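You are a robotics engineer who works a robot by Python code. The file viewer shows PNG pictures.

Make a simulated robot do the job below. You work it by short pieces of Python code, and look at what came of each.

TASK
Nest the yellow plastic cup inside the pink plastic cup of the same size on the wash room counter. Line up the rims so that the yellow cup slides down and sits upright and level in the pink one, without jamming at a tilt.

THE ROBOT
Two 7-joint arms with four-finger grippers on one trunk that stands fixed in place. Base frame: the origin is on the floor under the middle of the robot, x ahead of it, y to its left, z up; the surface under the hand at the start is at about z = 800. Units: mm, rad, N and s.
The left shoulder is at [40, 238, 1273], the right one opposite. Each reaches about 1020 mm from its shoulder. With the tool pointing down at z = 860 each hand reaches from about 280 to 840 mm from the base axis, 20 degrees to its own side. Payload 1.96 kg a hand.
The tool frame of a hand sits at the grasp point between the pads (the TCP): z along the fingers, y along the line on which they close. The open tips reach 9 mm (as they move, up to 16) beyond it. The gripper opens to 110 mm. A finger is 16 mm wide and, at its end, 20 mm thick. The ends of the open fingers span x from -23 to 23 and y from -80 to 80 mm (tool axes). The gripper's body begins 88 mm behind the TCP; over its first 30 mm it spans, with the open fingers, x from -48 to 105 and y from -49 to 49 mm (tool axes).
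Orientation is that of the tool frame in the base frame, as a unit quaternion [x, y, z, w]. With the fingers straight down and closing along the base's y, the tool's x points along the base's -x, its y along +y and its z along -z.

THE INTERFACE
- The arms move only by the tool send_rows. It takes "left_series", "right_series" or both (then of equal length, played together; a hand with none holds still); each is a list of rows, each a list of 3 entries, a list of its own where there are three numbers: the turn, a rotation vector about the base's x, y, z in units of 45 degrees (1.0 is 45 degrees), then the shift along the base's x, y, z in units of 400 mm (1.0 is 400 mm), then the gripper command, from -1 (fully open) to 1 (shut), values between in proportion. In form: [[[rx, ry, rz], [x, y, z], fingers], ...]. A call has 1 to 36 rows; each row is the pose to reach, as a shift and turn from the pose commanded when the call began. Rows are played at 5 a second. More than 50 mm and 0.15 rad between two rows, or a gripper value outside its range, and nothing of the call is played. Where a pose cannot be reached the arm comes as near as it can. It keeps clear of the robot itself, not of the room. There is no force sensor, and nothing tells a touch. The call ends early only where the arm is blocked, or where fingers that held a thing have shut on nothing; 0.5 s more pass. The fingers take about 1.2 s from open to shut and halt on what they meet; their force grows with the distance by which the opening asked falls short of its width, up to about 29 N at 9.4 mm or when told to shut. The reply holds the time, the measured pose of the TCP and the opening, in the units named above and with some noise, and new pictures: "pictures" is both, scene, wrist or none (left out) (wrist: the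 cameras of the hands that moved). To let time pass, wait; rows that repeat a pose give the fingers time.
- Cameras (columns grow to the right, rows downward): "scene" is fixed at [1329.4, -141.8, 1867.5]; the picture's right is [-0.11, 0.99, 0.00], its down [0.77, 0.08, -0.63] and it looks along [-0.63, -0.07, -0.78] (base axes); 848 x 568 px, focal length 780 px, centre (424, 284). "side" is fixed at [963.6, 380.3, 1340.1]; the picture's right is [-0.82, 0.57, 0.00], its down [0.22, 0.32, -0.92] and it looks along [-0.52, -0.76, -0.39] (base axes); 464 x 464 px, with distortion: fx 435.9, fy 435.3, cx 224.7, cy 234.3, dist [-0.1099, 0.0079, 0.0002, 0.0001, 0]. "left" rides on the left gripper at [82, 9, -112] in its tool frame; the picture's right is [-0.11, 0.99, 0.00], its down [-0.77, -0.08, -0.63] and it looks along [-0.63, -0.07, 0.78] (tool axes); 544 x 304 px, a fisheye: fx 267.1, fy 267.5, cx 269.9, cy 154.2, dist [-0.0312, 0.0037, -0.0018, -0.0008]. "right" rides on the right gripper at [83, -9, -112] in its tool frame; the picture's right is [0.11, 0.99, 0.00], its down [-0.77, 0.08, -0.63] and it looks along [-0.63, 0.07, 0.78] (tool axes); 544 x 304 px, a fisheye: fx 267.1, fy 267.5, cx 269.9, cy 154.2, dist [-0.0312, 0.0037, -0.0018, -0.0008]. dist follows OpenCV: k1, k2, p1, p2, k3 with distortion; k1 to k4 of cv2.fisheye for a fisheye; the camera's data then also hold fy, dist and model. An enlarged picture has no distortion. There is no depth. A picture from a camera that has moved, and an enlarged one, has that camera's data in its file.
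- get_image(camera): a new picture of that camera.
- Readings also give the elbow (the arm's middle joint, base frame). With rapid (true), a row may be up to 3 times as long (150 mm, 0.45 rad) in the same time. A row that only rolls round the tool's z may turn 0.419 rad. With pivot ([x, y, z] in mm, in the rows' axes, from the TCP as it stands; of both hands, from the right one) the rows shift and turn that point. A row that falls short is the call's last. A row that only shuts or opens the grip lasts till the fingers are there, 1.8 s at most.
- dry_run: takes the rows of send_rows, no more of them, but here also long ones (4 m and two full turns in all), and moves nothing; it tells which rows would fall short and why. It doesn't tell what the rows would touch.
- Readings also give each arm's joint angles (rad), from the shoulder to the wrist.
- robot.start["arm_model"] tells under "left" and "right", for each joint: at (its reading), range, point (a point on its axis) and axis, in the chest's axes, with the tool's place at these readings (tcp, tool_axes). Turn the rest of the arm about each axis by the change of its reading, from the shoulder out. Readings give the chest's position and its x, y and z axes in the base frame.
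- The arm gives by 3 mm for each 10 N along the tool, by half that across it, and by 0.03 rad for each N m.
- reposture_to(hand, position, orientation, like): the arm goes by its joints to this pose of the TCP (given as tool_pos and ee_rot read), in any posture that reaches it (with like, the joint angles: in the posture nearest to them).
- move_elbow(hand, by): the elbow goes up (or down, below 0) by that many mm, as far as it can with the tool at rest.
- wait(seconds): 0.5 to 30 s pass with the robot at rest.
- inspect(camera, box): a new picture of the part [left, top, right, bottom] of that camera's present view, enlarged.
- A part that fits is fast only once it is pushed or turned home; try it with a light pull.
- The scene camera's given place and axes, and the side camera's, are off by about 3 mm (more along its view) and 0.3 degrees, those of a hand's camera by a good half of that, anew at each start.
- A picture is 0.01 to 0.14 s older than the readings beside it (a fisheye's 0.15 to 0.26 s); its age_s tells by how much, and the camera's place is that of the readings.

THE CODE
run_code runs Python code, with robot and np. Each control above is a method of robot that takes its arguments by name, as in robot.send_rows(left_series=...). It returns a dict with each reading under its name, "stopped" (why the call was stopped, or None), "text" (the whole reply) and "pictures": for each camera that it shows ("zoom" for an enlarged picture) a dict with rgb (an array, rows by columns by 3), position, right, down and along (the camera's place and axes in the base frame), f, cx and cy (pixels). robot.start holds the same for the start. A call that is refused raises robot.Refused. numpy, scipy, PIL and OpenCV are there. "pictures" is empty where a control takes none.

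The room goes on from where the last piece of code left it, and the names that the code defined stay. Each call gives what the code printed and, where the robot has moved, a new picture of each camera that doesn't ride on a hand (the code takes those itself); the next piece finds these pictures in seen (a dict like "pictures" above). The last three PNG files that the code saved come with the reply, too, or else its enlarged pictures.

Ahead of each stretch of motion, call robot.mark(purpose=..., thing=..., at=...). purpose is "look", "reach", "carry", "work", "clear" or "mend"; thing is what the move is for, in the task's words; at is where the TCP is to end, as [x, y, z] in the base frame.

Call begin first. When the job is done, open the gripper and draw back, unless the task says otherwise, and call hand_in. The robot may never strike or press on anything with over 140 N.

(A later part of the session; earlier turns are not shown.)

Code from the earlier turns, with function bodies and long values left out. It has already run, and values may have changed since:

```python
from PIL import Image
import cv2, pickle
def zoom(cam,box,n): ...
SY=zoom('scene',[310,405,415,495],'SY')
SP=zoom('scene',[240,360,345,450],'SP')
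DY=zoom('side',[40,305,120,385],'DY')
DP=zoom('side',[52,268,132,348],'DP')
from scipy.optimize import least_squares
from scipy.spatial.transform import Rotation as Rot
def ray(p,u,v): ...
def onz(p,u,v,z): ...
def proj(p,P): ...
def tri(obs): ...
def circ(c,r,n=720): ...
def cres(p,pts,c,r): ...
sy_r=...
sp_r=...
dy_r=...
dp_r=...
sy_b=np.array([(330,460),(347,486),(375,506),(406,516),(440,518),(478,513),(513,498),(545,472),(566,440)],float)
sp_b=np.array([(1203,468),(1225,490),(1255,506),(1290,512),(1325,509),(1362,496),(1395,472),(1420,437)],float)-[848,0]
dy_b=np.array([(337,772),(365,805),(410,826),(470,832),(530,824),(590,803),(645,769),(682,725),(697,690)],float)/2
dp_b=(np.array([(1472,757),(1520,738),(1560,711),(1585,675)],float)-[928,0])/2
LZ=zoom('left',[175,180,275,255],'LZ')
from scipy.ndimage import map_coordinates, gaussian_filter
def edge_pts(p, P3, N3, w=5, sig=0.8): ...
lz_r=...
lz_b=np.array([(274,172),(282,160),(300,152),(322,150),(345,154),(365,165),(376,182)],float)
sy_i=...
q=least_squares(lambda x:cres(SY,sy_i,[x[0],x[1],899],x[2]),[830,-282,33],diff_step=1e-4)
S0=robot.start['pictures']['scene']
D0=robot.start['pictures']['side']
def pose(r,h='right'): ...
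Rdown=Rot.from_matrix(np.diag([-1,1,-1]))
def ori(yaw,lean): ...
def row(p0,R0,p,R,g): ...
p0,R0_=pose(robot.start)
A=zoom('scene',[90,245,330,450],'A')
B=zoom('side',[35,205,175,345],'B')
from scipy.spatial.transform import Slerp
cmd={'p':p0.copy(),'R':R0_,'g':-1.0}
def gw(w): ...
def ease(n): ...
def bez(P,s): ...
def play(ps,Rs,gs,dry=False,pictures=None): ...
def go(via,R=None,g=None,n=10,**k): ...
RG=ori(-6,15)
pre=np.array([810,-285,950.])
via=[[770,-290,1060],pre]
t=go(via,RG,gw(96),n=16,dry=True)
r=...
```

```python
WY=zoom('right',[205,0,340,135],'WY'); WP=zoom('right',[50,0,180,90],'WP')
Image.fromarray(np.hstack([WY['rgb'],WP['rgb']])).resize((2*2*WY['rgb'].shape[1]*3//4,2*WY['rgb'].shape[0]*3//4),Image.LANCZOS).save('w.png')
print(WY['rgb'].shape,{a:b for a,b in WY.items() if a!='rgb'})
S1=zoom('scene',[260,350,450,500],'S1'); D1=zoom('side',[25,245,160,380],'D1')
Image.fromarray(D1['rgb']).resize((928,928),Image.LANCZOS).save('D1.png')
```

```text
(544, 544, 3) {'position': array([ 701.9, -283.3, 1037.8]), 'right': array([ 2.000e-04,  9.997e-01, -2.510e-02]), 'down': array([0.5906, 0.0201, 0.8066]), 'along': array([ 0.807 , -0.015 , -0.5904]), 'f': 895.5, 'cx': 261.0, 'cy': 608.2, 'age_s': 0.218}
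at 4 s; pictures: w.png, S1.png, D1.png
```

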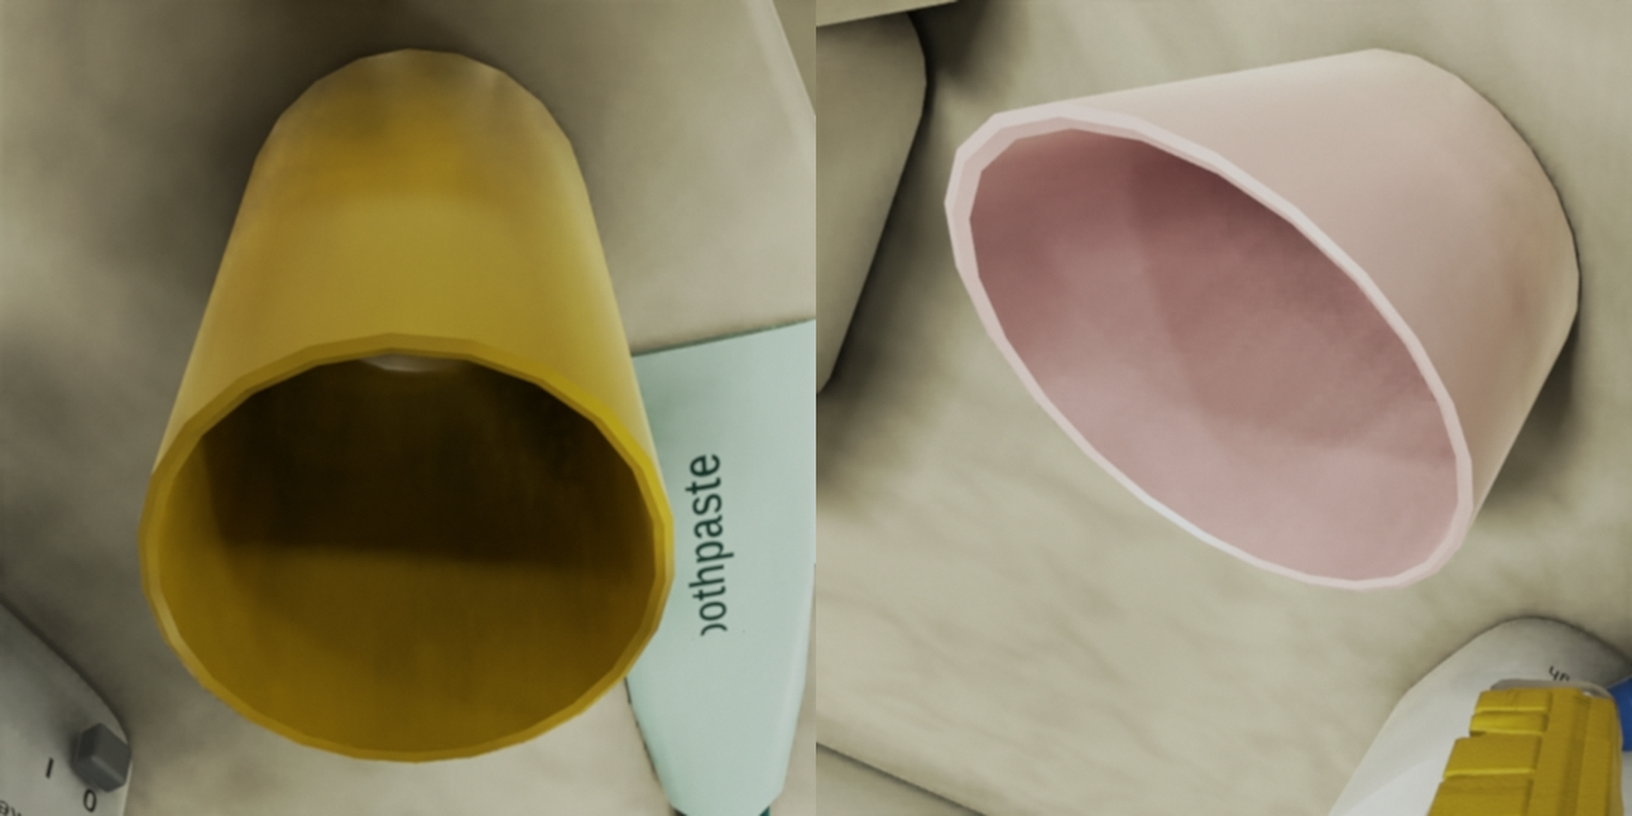

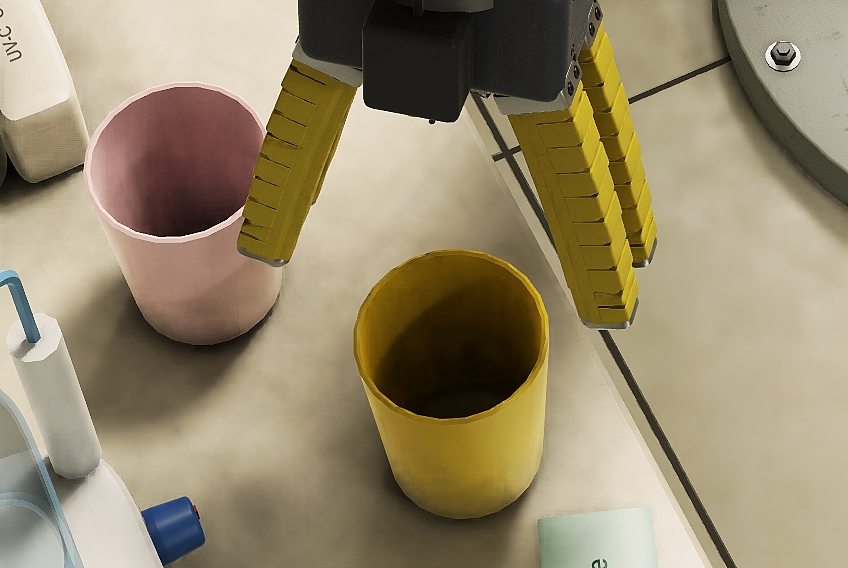

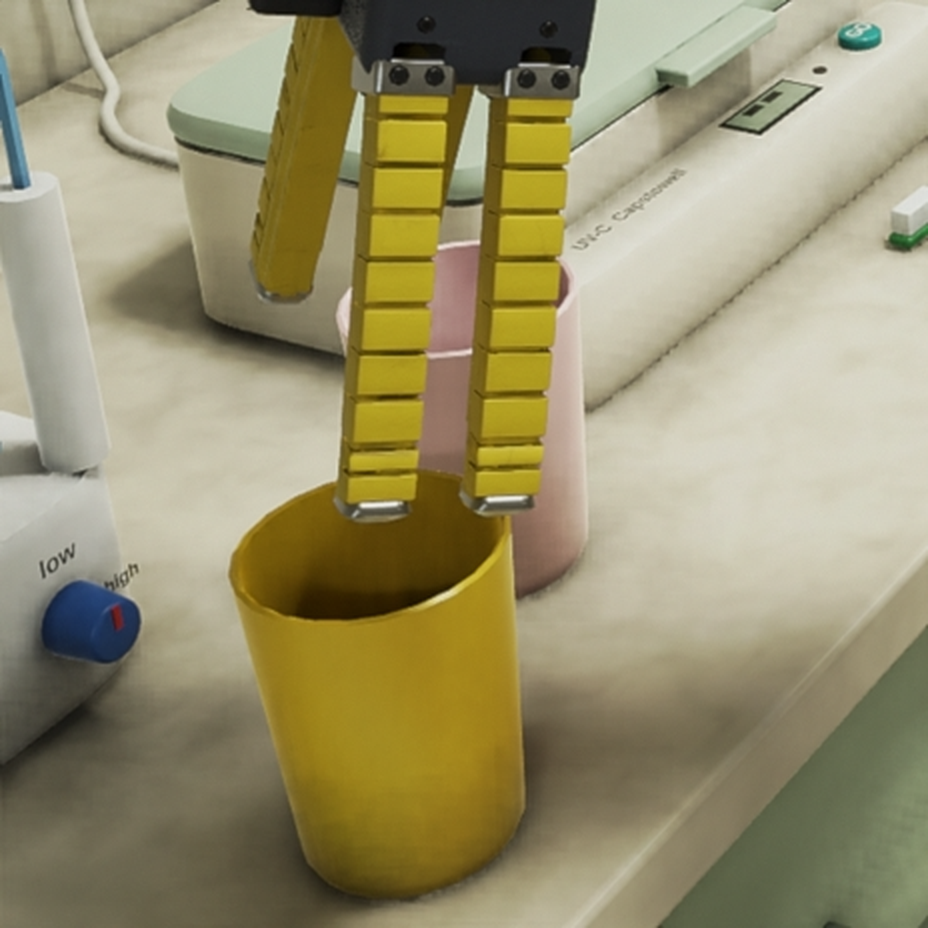

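```python
wy_r=np.array([(392,333),(325,341),(262,362),(205,405),(165,458),(139,528),(143,592),(168,652),(213,699),(275,738),(345,758),(415,763),(490,753),(560,726),(618,685),(657,630),(674,568),(668,505),(640,445),(594,392),(530,357),(462,337)],float)/1.5
wy_b=np.array([(256,160),(277,120),(311,85),(358,60),(410,48),(462,53),(509,74),(547,106),(571,146)],float)/1.5
wp_r=(np.array([(945,204),(958,148),(996,114),(1058,101),(1133,117),(1214,151),(1293,205),(1362,268),(1417,337),(1454,403),(1472,463),(1473,513),(1440,570),(1405,586),(1360,590),(1305,582),(1245,562),(1185,531),(1122,485),(1065,433),(1015,376),(975,312),(955,265)],float)-[816,0])/1.5
wp_i=(np.array([(969,219),(981,172),(1015,140),(1070,128),(1139,140),(1213,172),(1285,221),(1349,279),(1400,343),(1437,404),(1455,461),(1458,508),(1425,562),(1393,577),(1350,580)],float)-[816,0])/1.5
wp_b=(np.array([(1378,48),(1422,59),(1468,86),(1514,127),(1550,177),(1573,230),(1579,279),(1571,316)],float)-[816,0])/1.5
def adj(p,e):
    q=dict(p); R=Rot.from_rotvec(np.radians(e[3:6])); q['position']=p['position']+e[:3]
    for k in ('right','down','along'): q[k]=R.apply(p[k])
    return q
pm,Rm=pose(r)
def res(x):
    Y=x[0:2];P=x[2:4];zt,zb,rt,rb,ri,ty,tz=x[4:11];E=x[11:].reshape(4,6)
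    o=[]
    for p,k,c,z,rr,pts in ((SY,0,Y,zt,rt,sy_r),(SP,0,P,zt,rt,sp_r),(SY,0,Y,zb,rb,sy_b),(SP,0,P,zb,rb,sp_b),(DY,1,Y,zt,rt,dy_r),(DP,1,P,zt,rt,dp_r),(DY,1,Y,zb,rb,dy_b),(DP,1,P,zb,rb,dp_b),(LZ,2,Y,zt,rt,lz_r),(LZ,2,Y,zb,rb,lz_b),(WY,3,Y,zt,rt,wy_r),(WY,3,Y,zb,rb,wy_b),(WP,3,P,zt,rt,wp_r),(WP,3,P,zt,ri,wp_i),(WP,3,P,zb,rb,wp_b)):
        o+=list(np.array(cres(adj(p,E[k]),pts,[c[0],c[1],z],rr))/0.5)
    for p,k,t,uv in ((S1,0,(-15,ty,tz),(607,326)),(S1,0,(-15,-ty,tz),(262,260)),(D1,1,(-15,ty,tz),(374/2,512/2)),(D1,1,(15,ty,tz),(500/2,506/2)),(D1,1,(-15,-ty,tz),(284/2,294/2))):
        X=pm+Rm.apply(t); o+=list((proj(adj(p,E[k]),X)[0]-uv)*np.linalg.norm(X-p['position'])/p['f']/4)
    o+=list((E/np.array([[3,3,3,.3,.3,.3]]*2+[[1.8,1.8,1.8,.18,.18,.18]]*2)).ravel())
    return np.array(o)
x0=np.r_[822,-286,760,-401,893,800,36,29,33.7,62,12,np.zeros(24)]
ba=least_squares(lambda d:res(x0+d-1),np.ones(len(x0)),diff_step=1e-3,loss='soft_l1'); X=x0+ba.x-1
print(X[:11].round(2));E=X[11:].reshape(4,6);print(E.round(2));print(np.sqrt((ba.fun**2).mean()),ba.fun[-34:-24].round(1))
print('sd',np.sqrt(np.diag(np.linalg.inv(ba.jac.T@ba.jac)))[:11].round(2))
print('nest offset',(X[6]-X[8])/((X[6]-X[7])/(X[4]-X[5])))
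```

```text
[ 821.92 -285.63  760.22 -400.77  894.76  801.69   35.83   29.32   33.25
   62.12   13.12]
[[-1.99 -1.17 -0.8   0.04  0.28  0.24]
 [ 0.28  1.68 -2.52 -0.05 -0.03 -0.03]
 [ 0.47  0.3   2.61 -0.12 -0.05  0.05]
 [ 0.35 -0.38 -0.44 -0.03  0.01 -0.06]]
0.6984783212043092 [-0.1 -0.5  0.3 -0.7 -0.4  0.4 -0.4  0.4 -0.3 -0.2]
sd [1.25 1.35 1.3  1.52 1.83 2.05 0.12 0.2  0.14 2.5  2.96]
nest offset 36.85072380965549
at 4 s; pictures: none, as the robot has not moved
```

```python
CY=np.r_[X[0:2],X[4]];CP=np.r_[X[2:4],X[4]];H=X[4]-X[5];RT,RB,RI=X[6:9]
G=np.array([822.0,-285.3,889.0])
robot.mark(purpose='reach',thing='yellow plastic cup',at=list(G))
s=ease(6); ps=list(bez([cmd['p'],G],s)); gs=list(gw(96+(88-96)*s))
for w in (78,70,64): ps.append(G); gs.append(gw(w))
r=play(ps,[RG]*len(ps),gs)
W2=zoom('right',[170,20,370,220],'W2')
S2=zoom('scene',[270,365,450,505],'S2'); D2=zoom('side',[25,270,140,385],'D2')
Image.fromarray(D2['rgb']).resize((928,928),Image.LANCZOS).save('D2.png')
```

```text
stopped None pos [821.9, -286.3, 889.5] w 65.1 roterr [0.21 0.03 0.01] elbow [433.3, -178.7, 1079.1] [1.052, -0.178, 0.661, 0.864, 1.997, 1.789, 2.334]
at 7 s; pictures: scene, side, W2.png, S2.png, D2.png
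```

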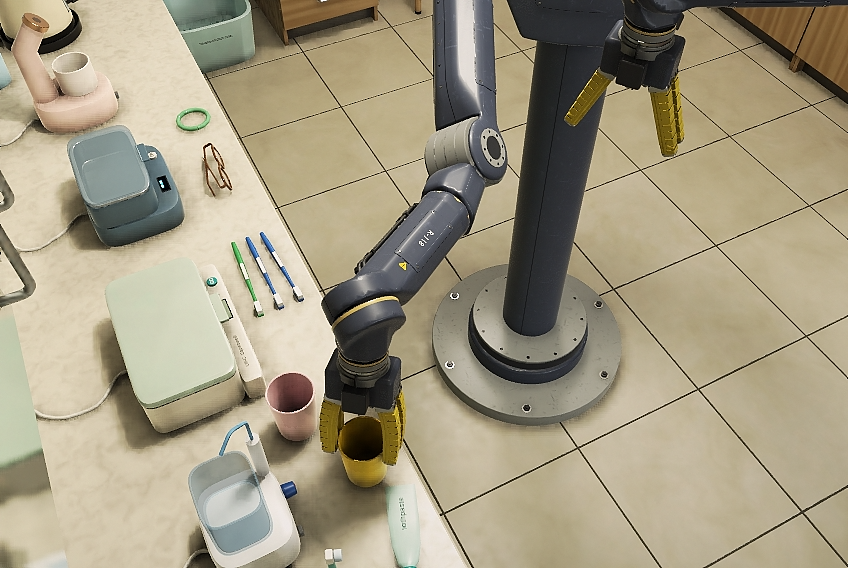

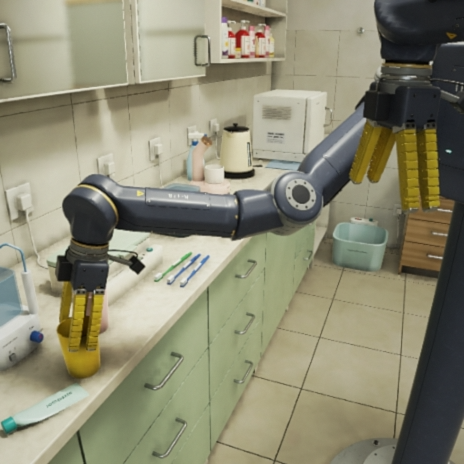

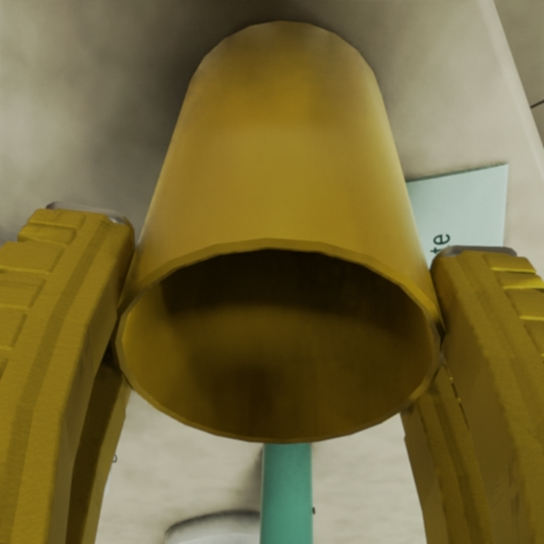

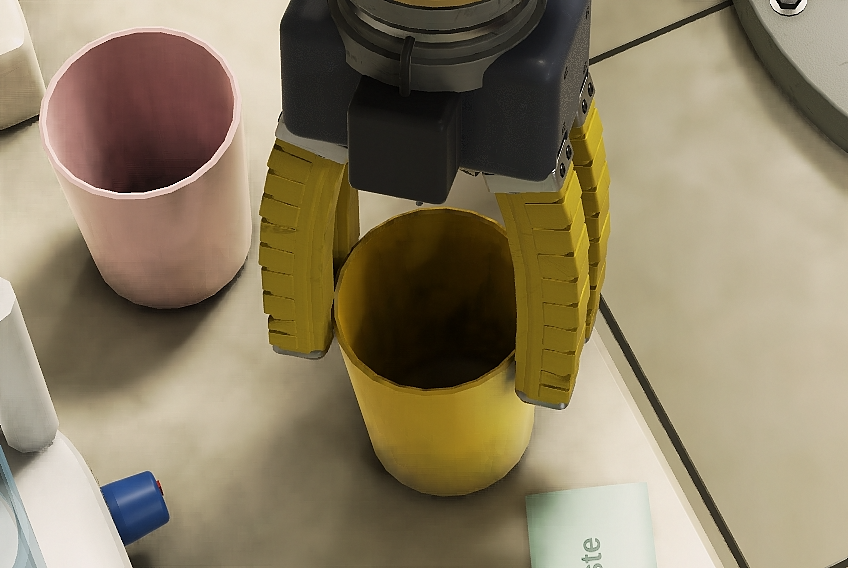

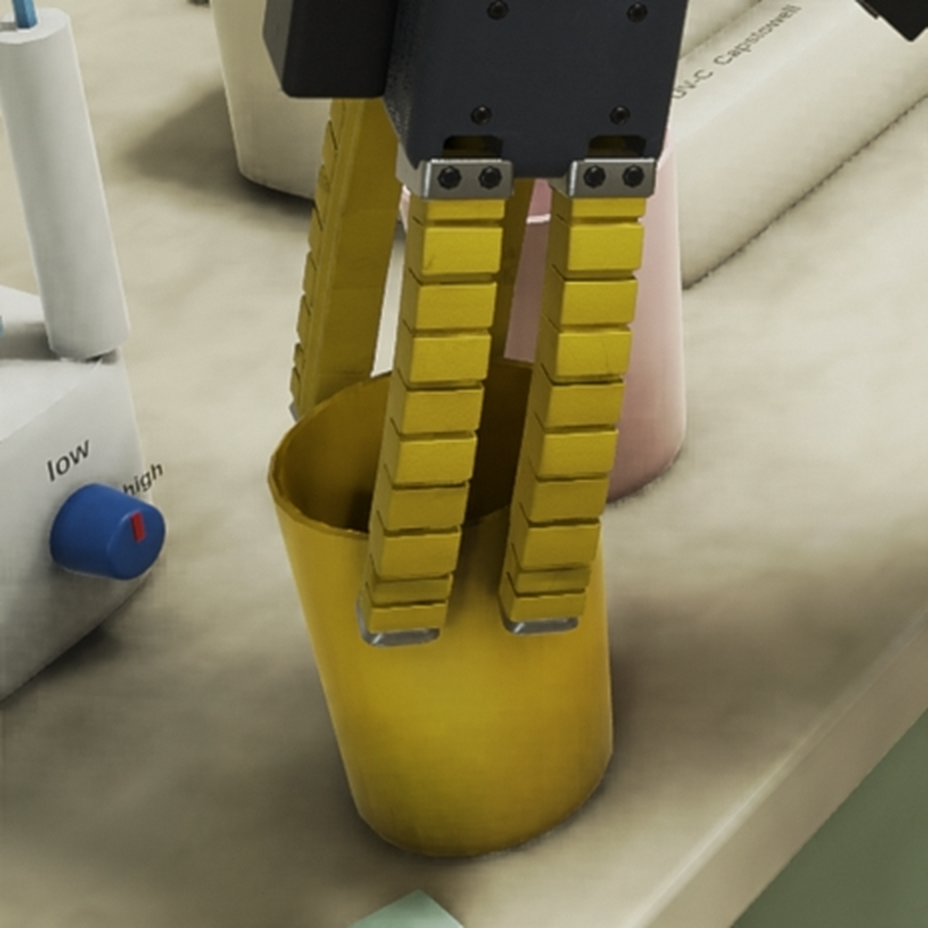

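```python
r=play([G],[RG],[gw(57)])
W3=zoom('right',[170,20,370,220],'W3')
S3=zoom('scene',[270,365,450,505],'S3'); D3=zoom('side',[25,270,140,385],'D3')
def cupmodel(c,tilt=(0,0),n=72):
    Rr=Rot.from_rotvec(np.radians([tilt[0],tilt[1],0]))
    return c+Rr.apply(circ([0,0,0],RT,n)),c+Rr.apply(circ([0,0,-H],RB,n))
def overlay(p,k,cups,n,sc=2):
    im=np.array(Image.fromarray(p['rgb']).resize((p['rgb'].shape[1]*sc,p['rgb'].shape[0]*sc),Image.LANCZOS)); q=adj(p,E[k])
    for (c,t),col in zip(cups,((255,0,0),(0,0,255))):
        for C in cupmodel(c,t):
            for u,v in proj(q,C)*sc: cv2.circle(im,(int(round(u)),int(round(v))),2,col,-1)
    Image.fromarray(im).save(n+'.png')
for p,k,n in ((W3,3,'W3'),(S3,0,'S3'),(D3,1,'D3')): overlay(p,k,[(CY,(0,0)),(CP,(0,0))],n)
```

```text
stopped None pos [821.8, -286.1, 889.6] w 65.0 roterr [0.22 0.14 0.01] elbow [435.7, -178.5, 1082.1] [1.054, -0.178, 0.66, 0.862, 1.995, 1.791, 2.334]
at 8 s; pictures: scene, side, W3.png, S3.png, D3.png
```

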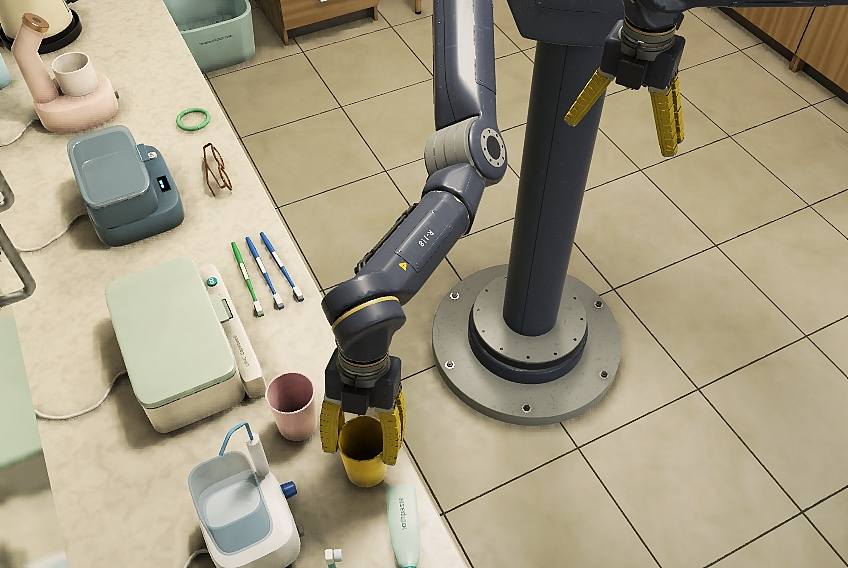

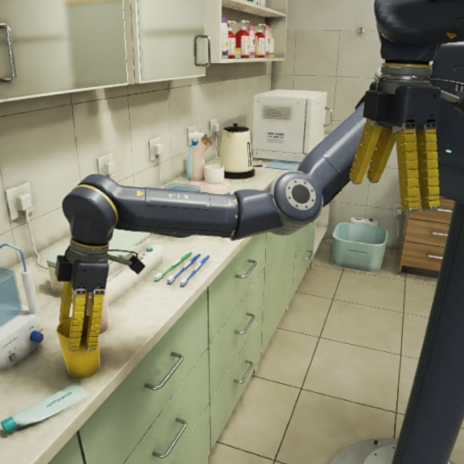

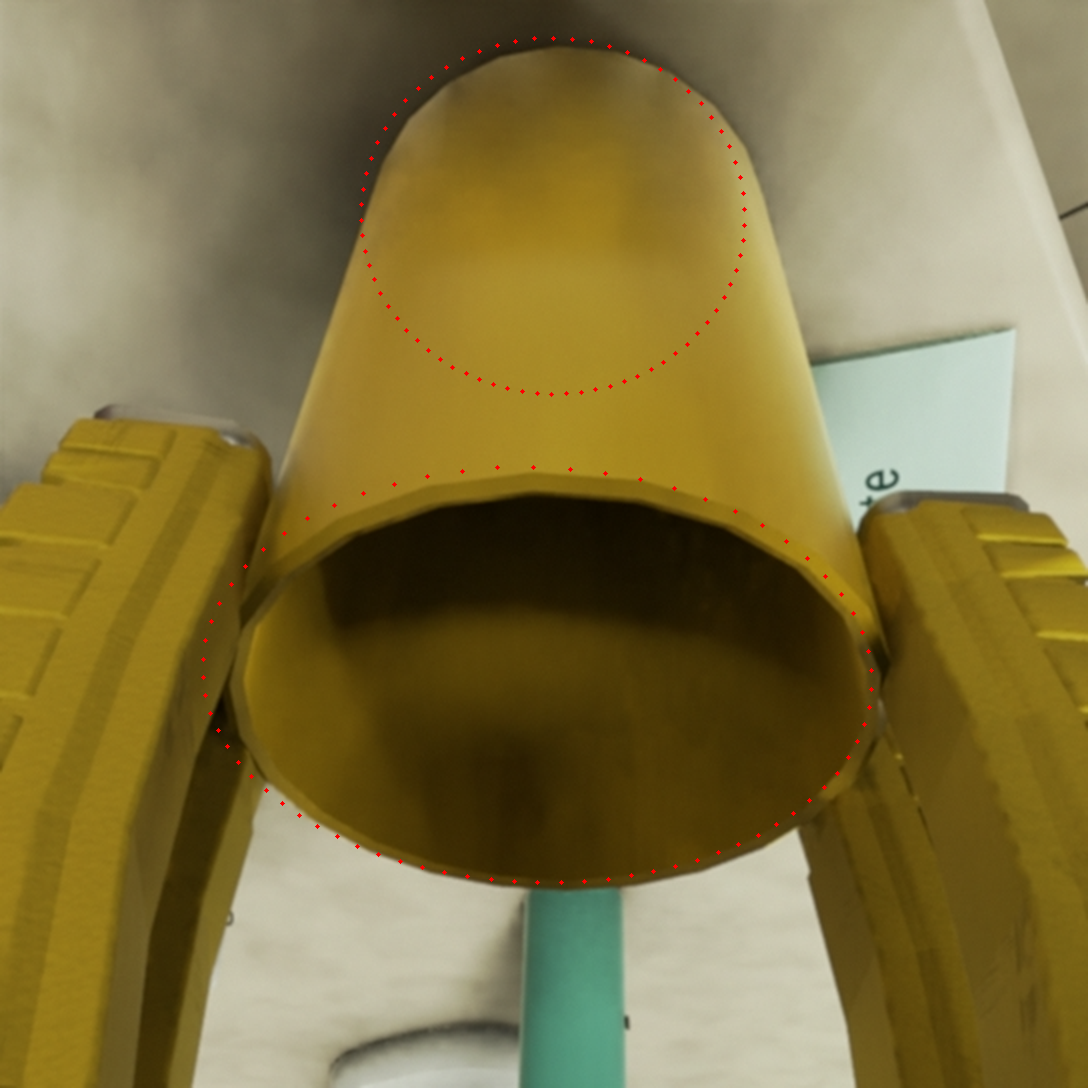

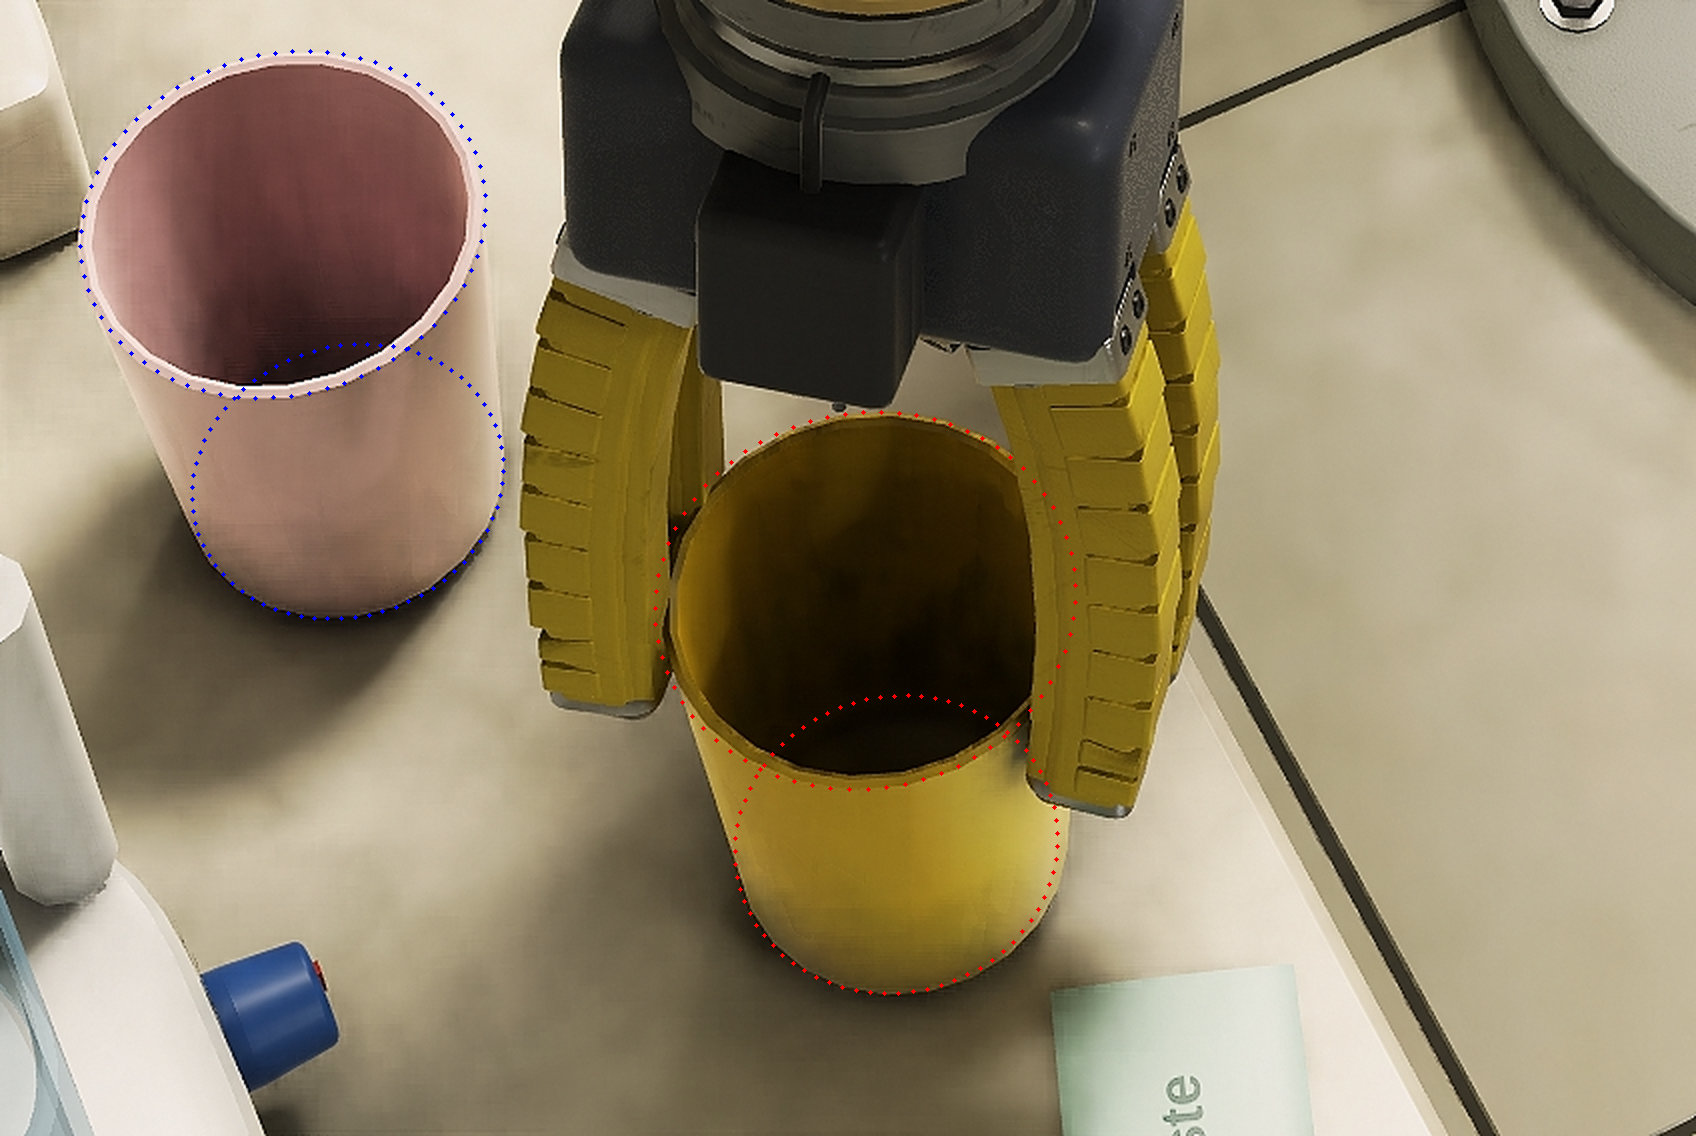

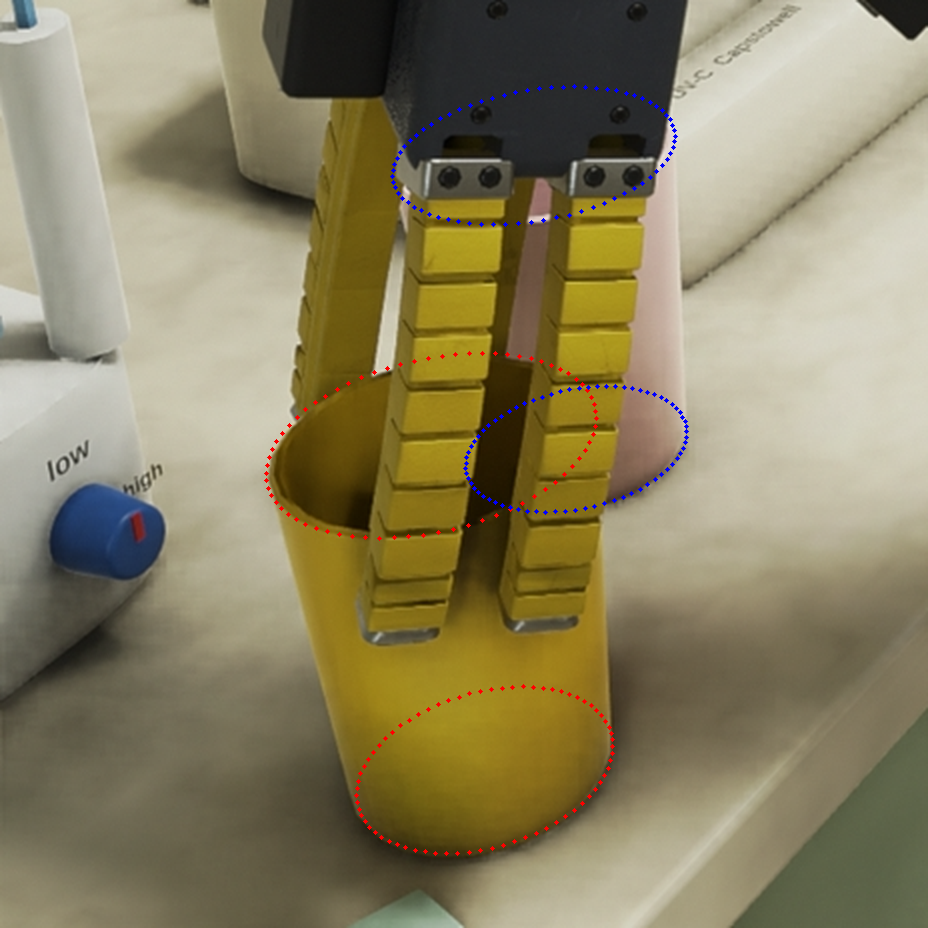

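```python
HOV=np.array([760.2,-402.4,992.])
via=[G+[0,0,120],G+[0,0,160],HOV+[0,0,45],HOV]
print(bez([G]+via,ease(14)).round(0))
t=go(via,n=14,dry=True);print(t)
if 'every row' in t:
    robot.mark(purpose='carry',thing='yellow plastic cup',at=[760.2,-402.4,925])
    r=go(via,n=14)
    W4=zoom('right',[170,20,370,220],'W4')
    S4=zoom('scene',[210,315,350,450],'S4'); D4=zoom('side',[30,220,150,340],'D4')
    cy=CP+[0,0,103]
    for p,k,n in ((W4,3,'W4'),(S4,0,'S4'),(D4,1,'D4')): overlay(p,k,[(cy,(0,0)),(CP,(0,0))],n)
```

```text
[[ 822. -285.  893.]
 [ 822. -285.  903.]
 [ 822. -285.  919.]
 [ 822. -286.  940.]
 [ 821. -288.  963.]
 [ 818. -294.  989.]
 [ 811. -307. 1011.]
 [ 800. -327. 1025.]
 [ 788. -350. 1027.]
 [ 777. -371. 1024.]
 [ 768. -388. 1016.]
 [ 762. -398. 1005.]
 [ 760. -402.  996.]
 [ 760. -402.  992.]]
every row is in reach
stopped None pos [760.4, -403.0, 993.1] w 65.0 roterr [0.21 0.03 0.01] elbow [441.3, -217.4, 1075.3] [1.056, -0.084, 0.656, 1.225, 1.759, 2.3, 1.799]
at 11 s; pictures: scene, side, W4.png, S4.png, D4.png
```

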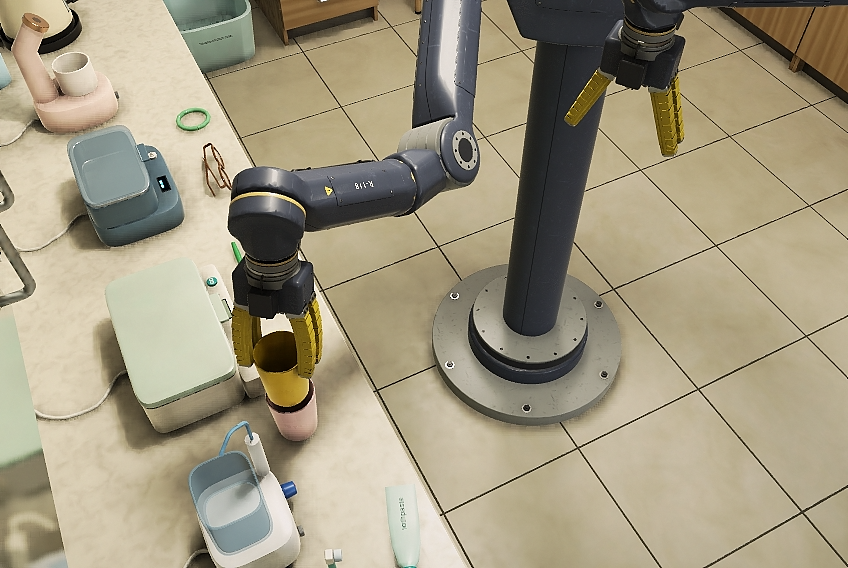

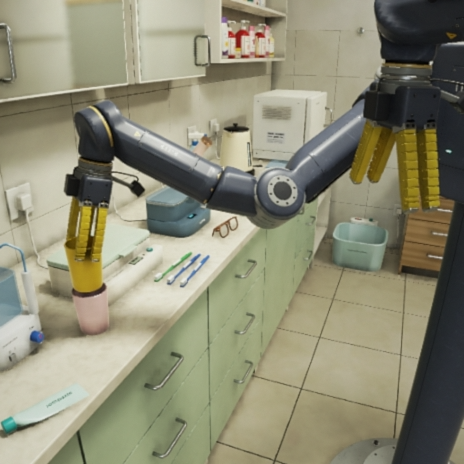

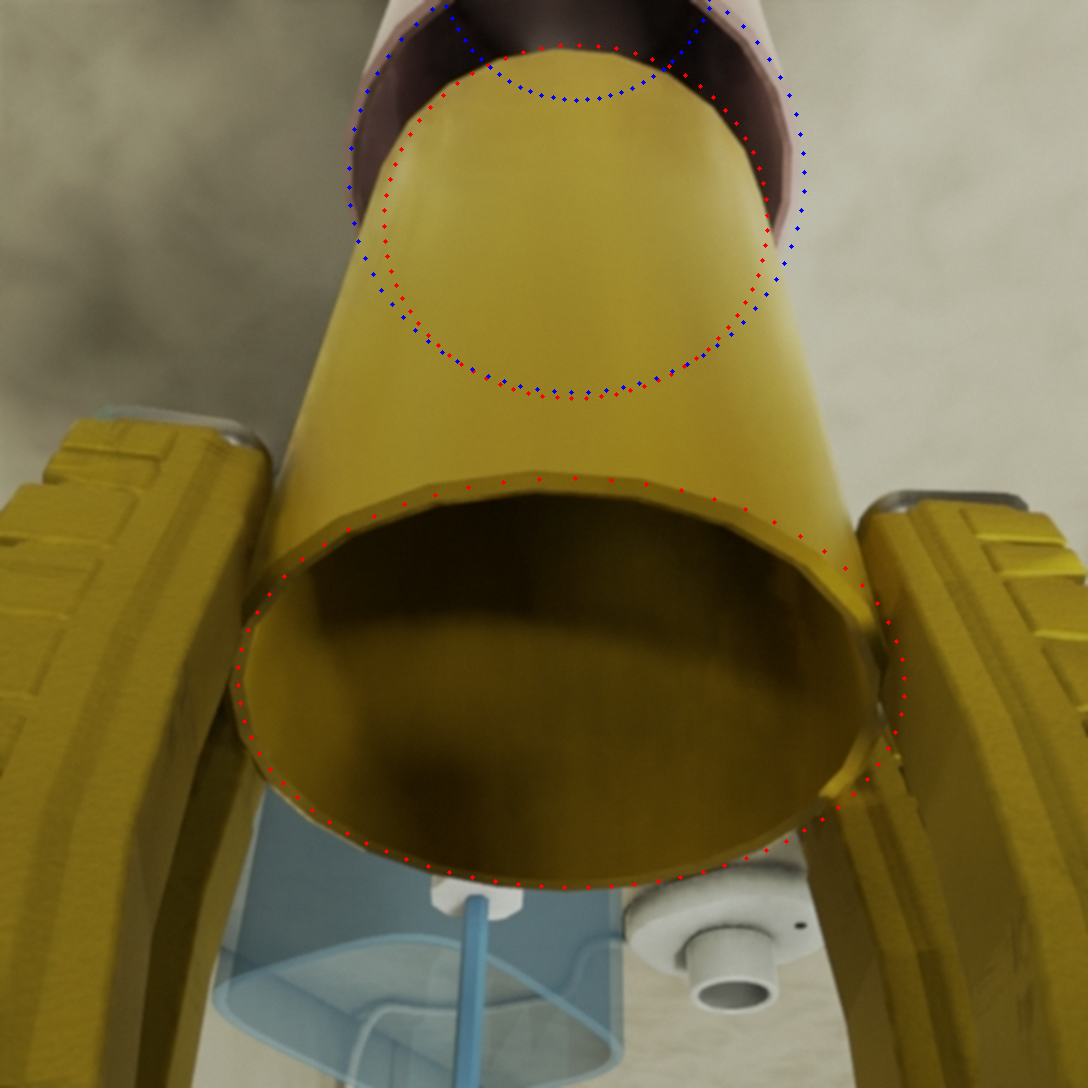

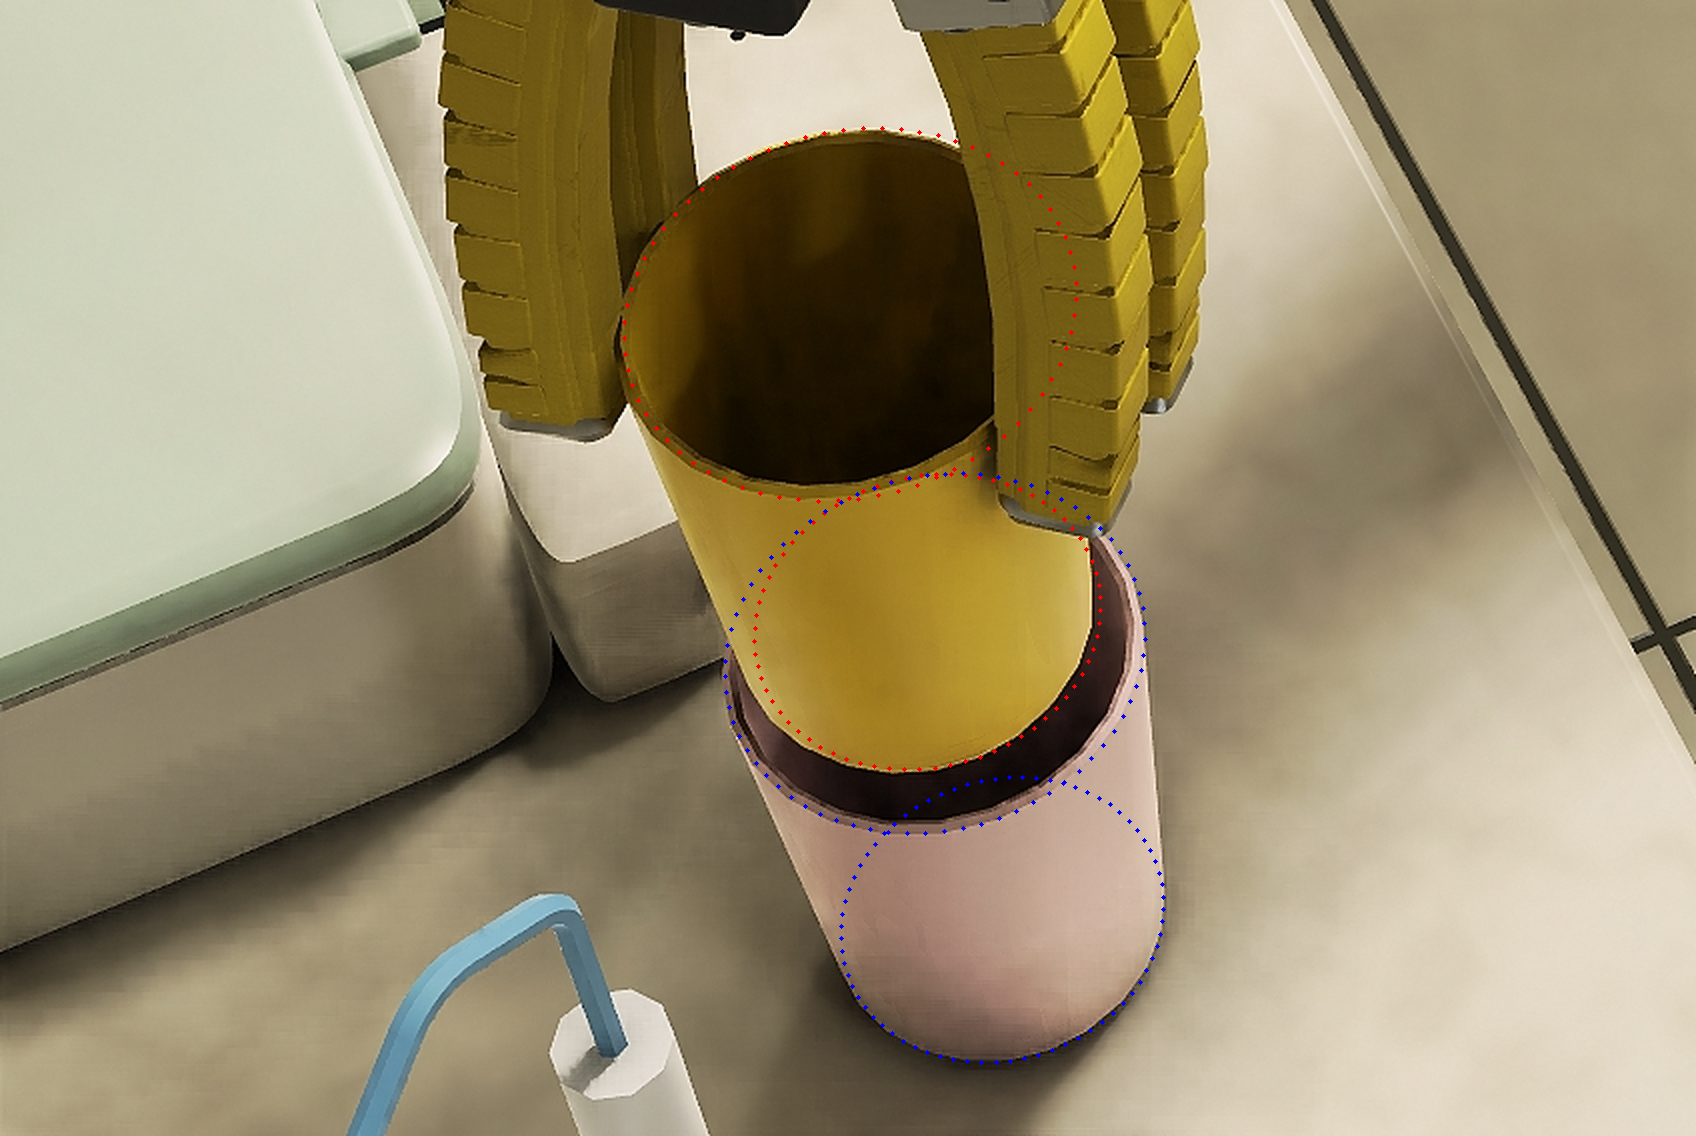

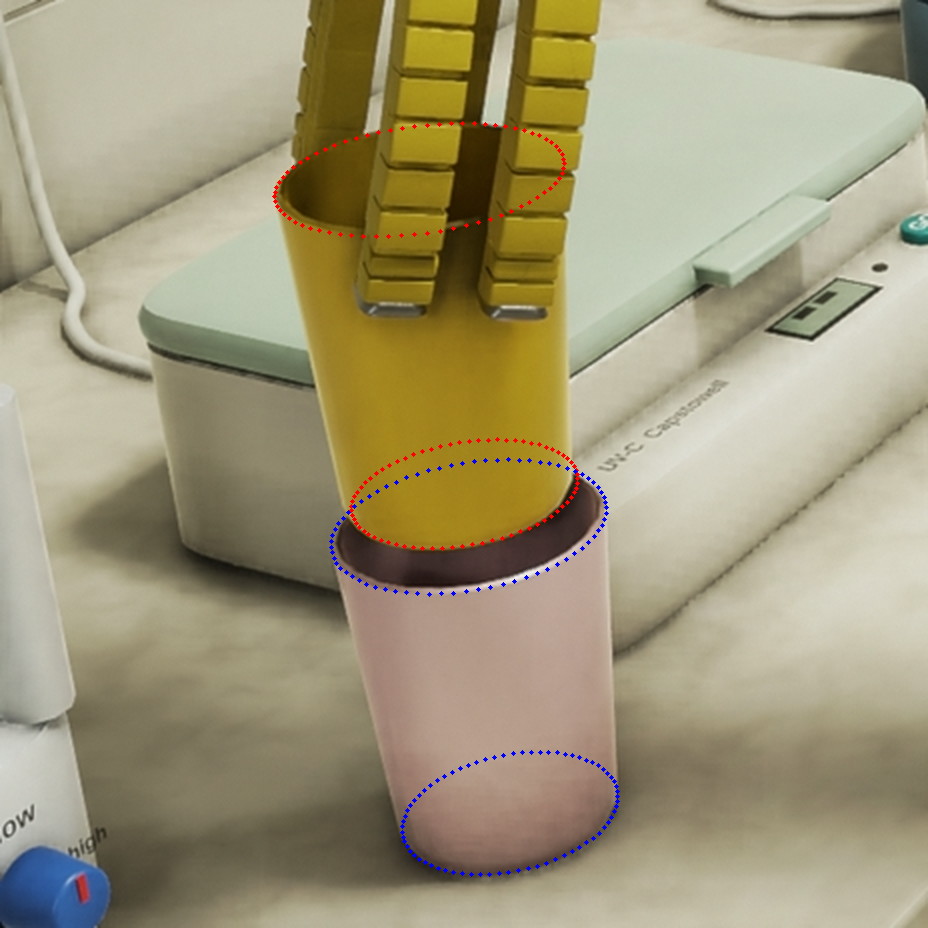

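```python
SEAT=np.array([760.2,-401.7,926.])
robot.mark(purpose='carry',thing='yellow plastic cup',at=list(SEAT))
r=go([SEAT+[0,0,50],SEAT],n=9)
W5=zoom('right',[170,20,370,220],'W5')
S5=zoom('scene',[220,340,350,450],'S5'); D5=zoom('side',[40,245,135,340],'D5')
cy=CP+[0,0,37]
for p,k,n in ((W5,3,'W5'),(S5,0,'S5'),(D5,1,'D5')): overlay(p,k,[(cy,(0,0)),(CP,(0,0))],n)
```

```text
stopped None pos [759.9, -403.3, 934.8] w 62.7 roterr [ 0.   -0.43 -0.36] elbow [421.1, -218.2, 1050.1] [0.99, -0.089, 0.681, 1.189, 1.894, 2.126, 1.925]
at 13 s; pictures: scene, side, W5.png, S5.png, D5.png
```

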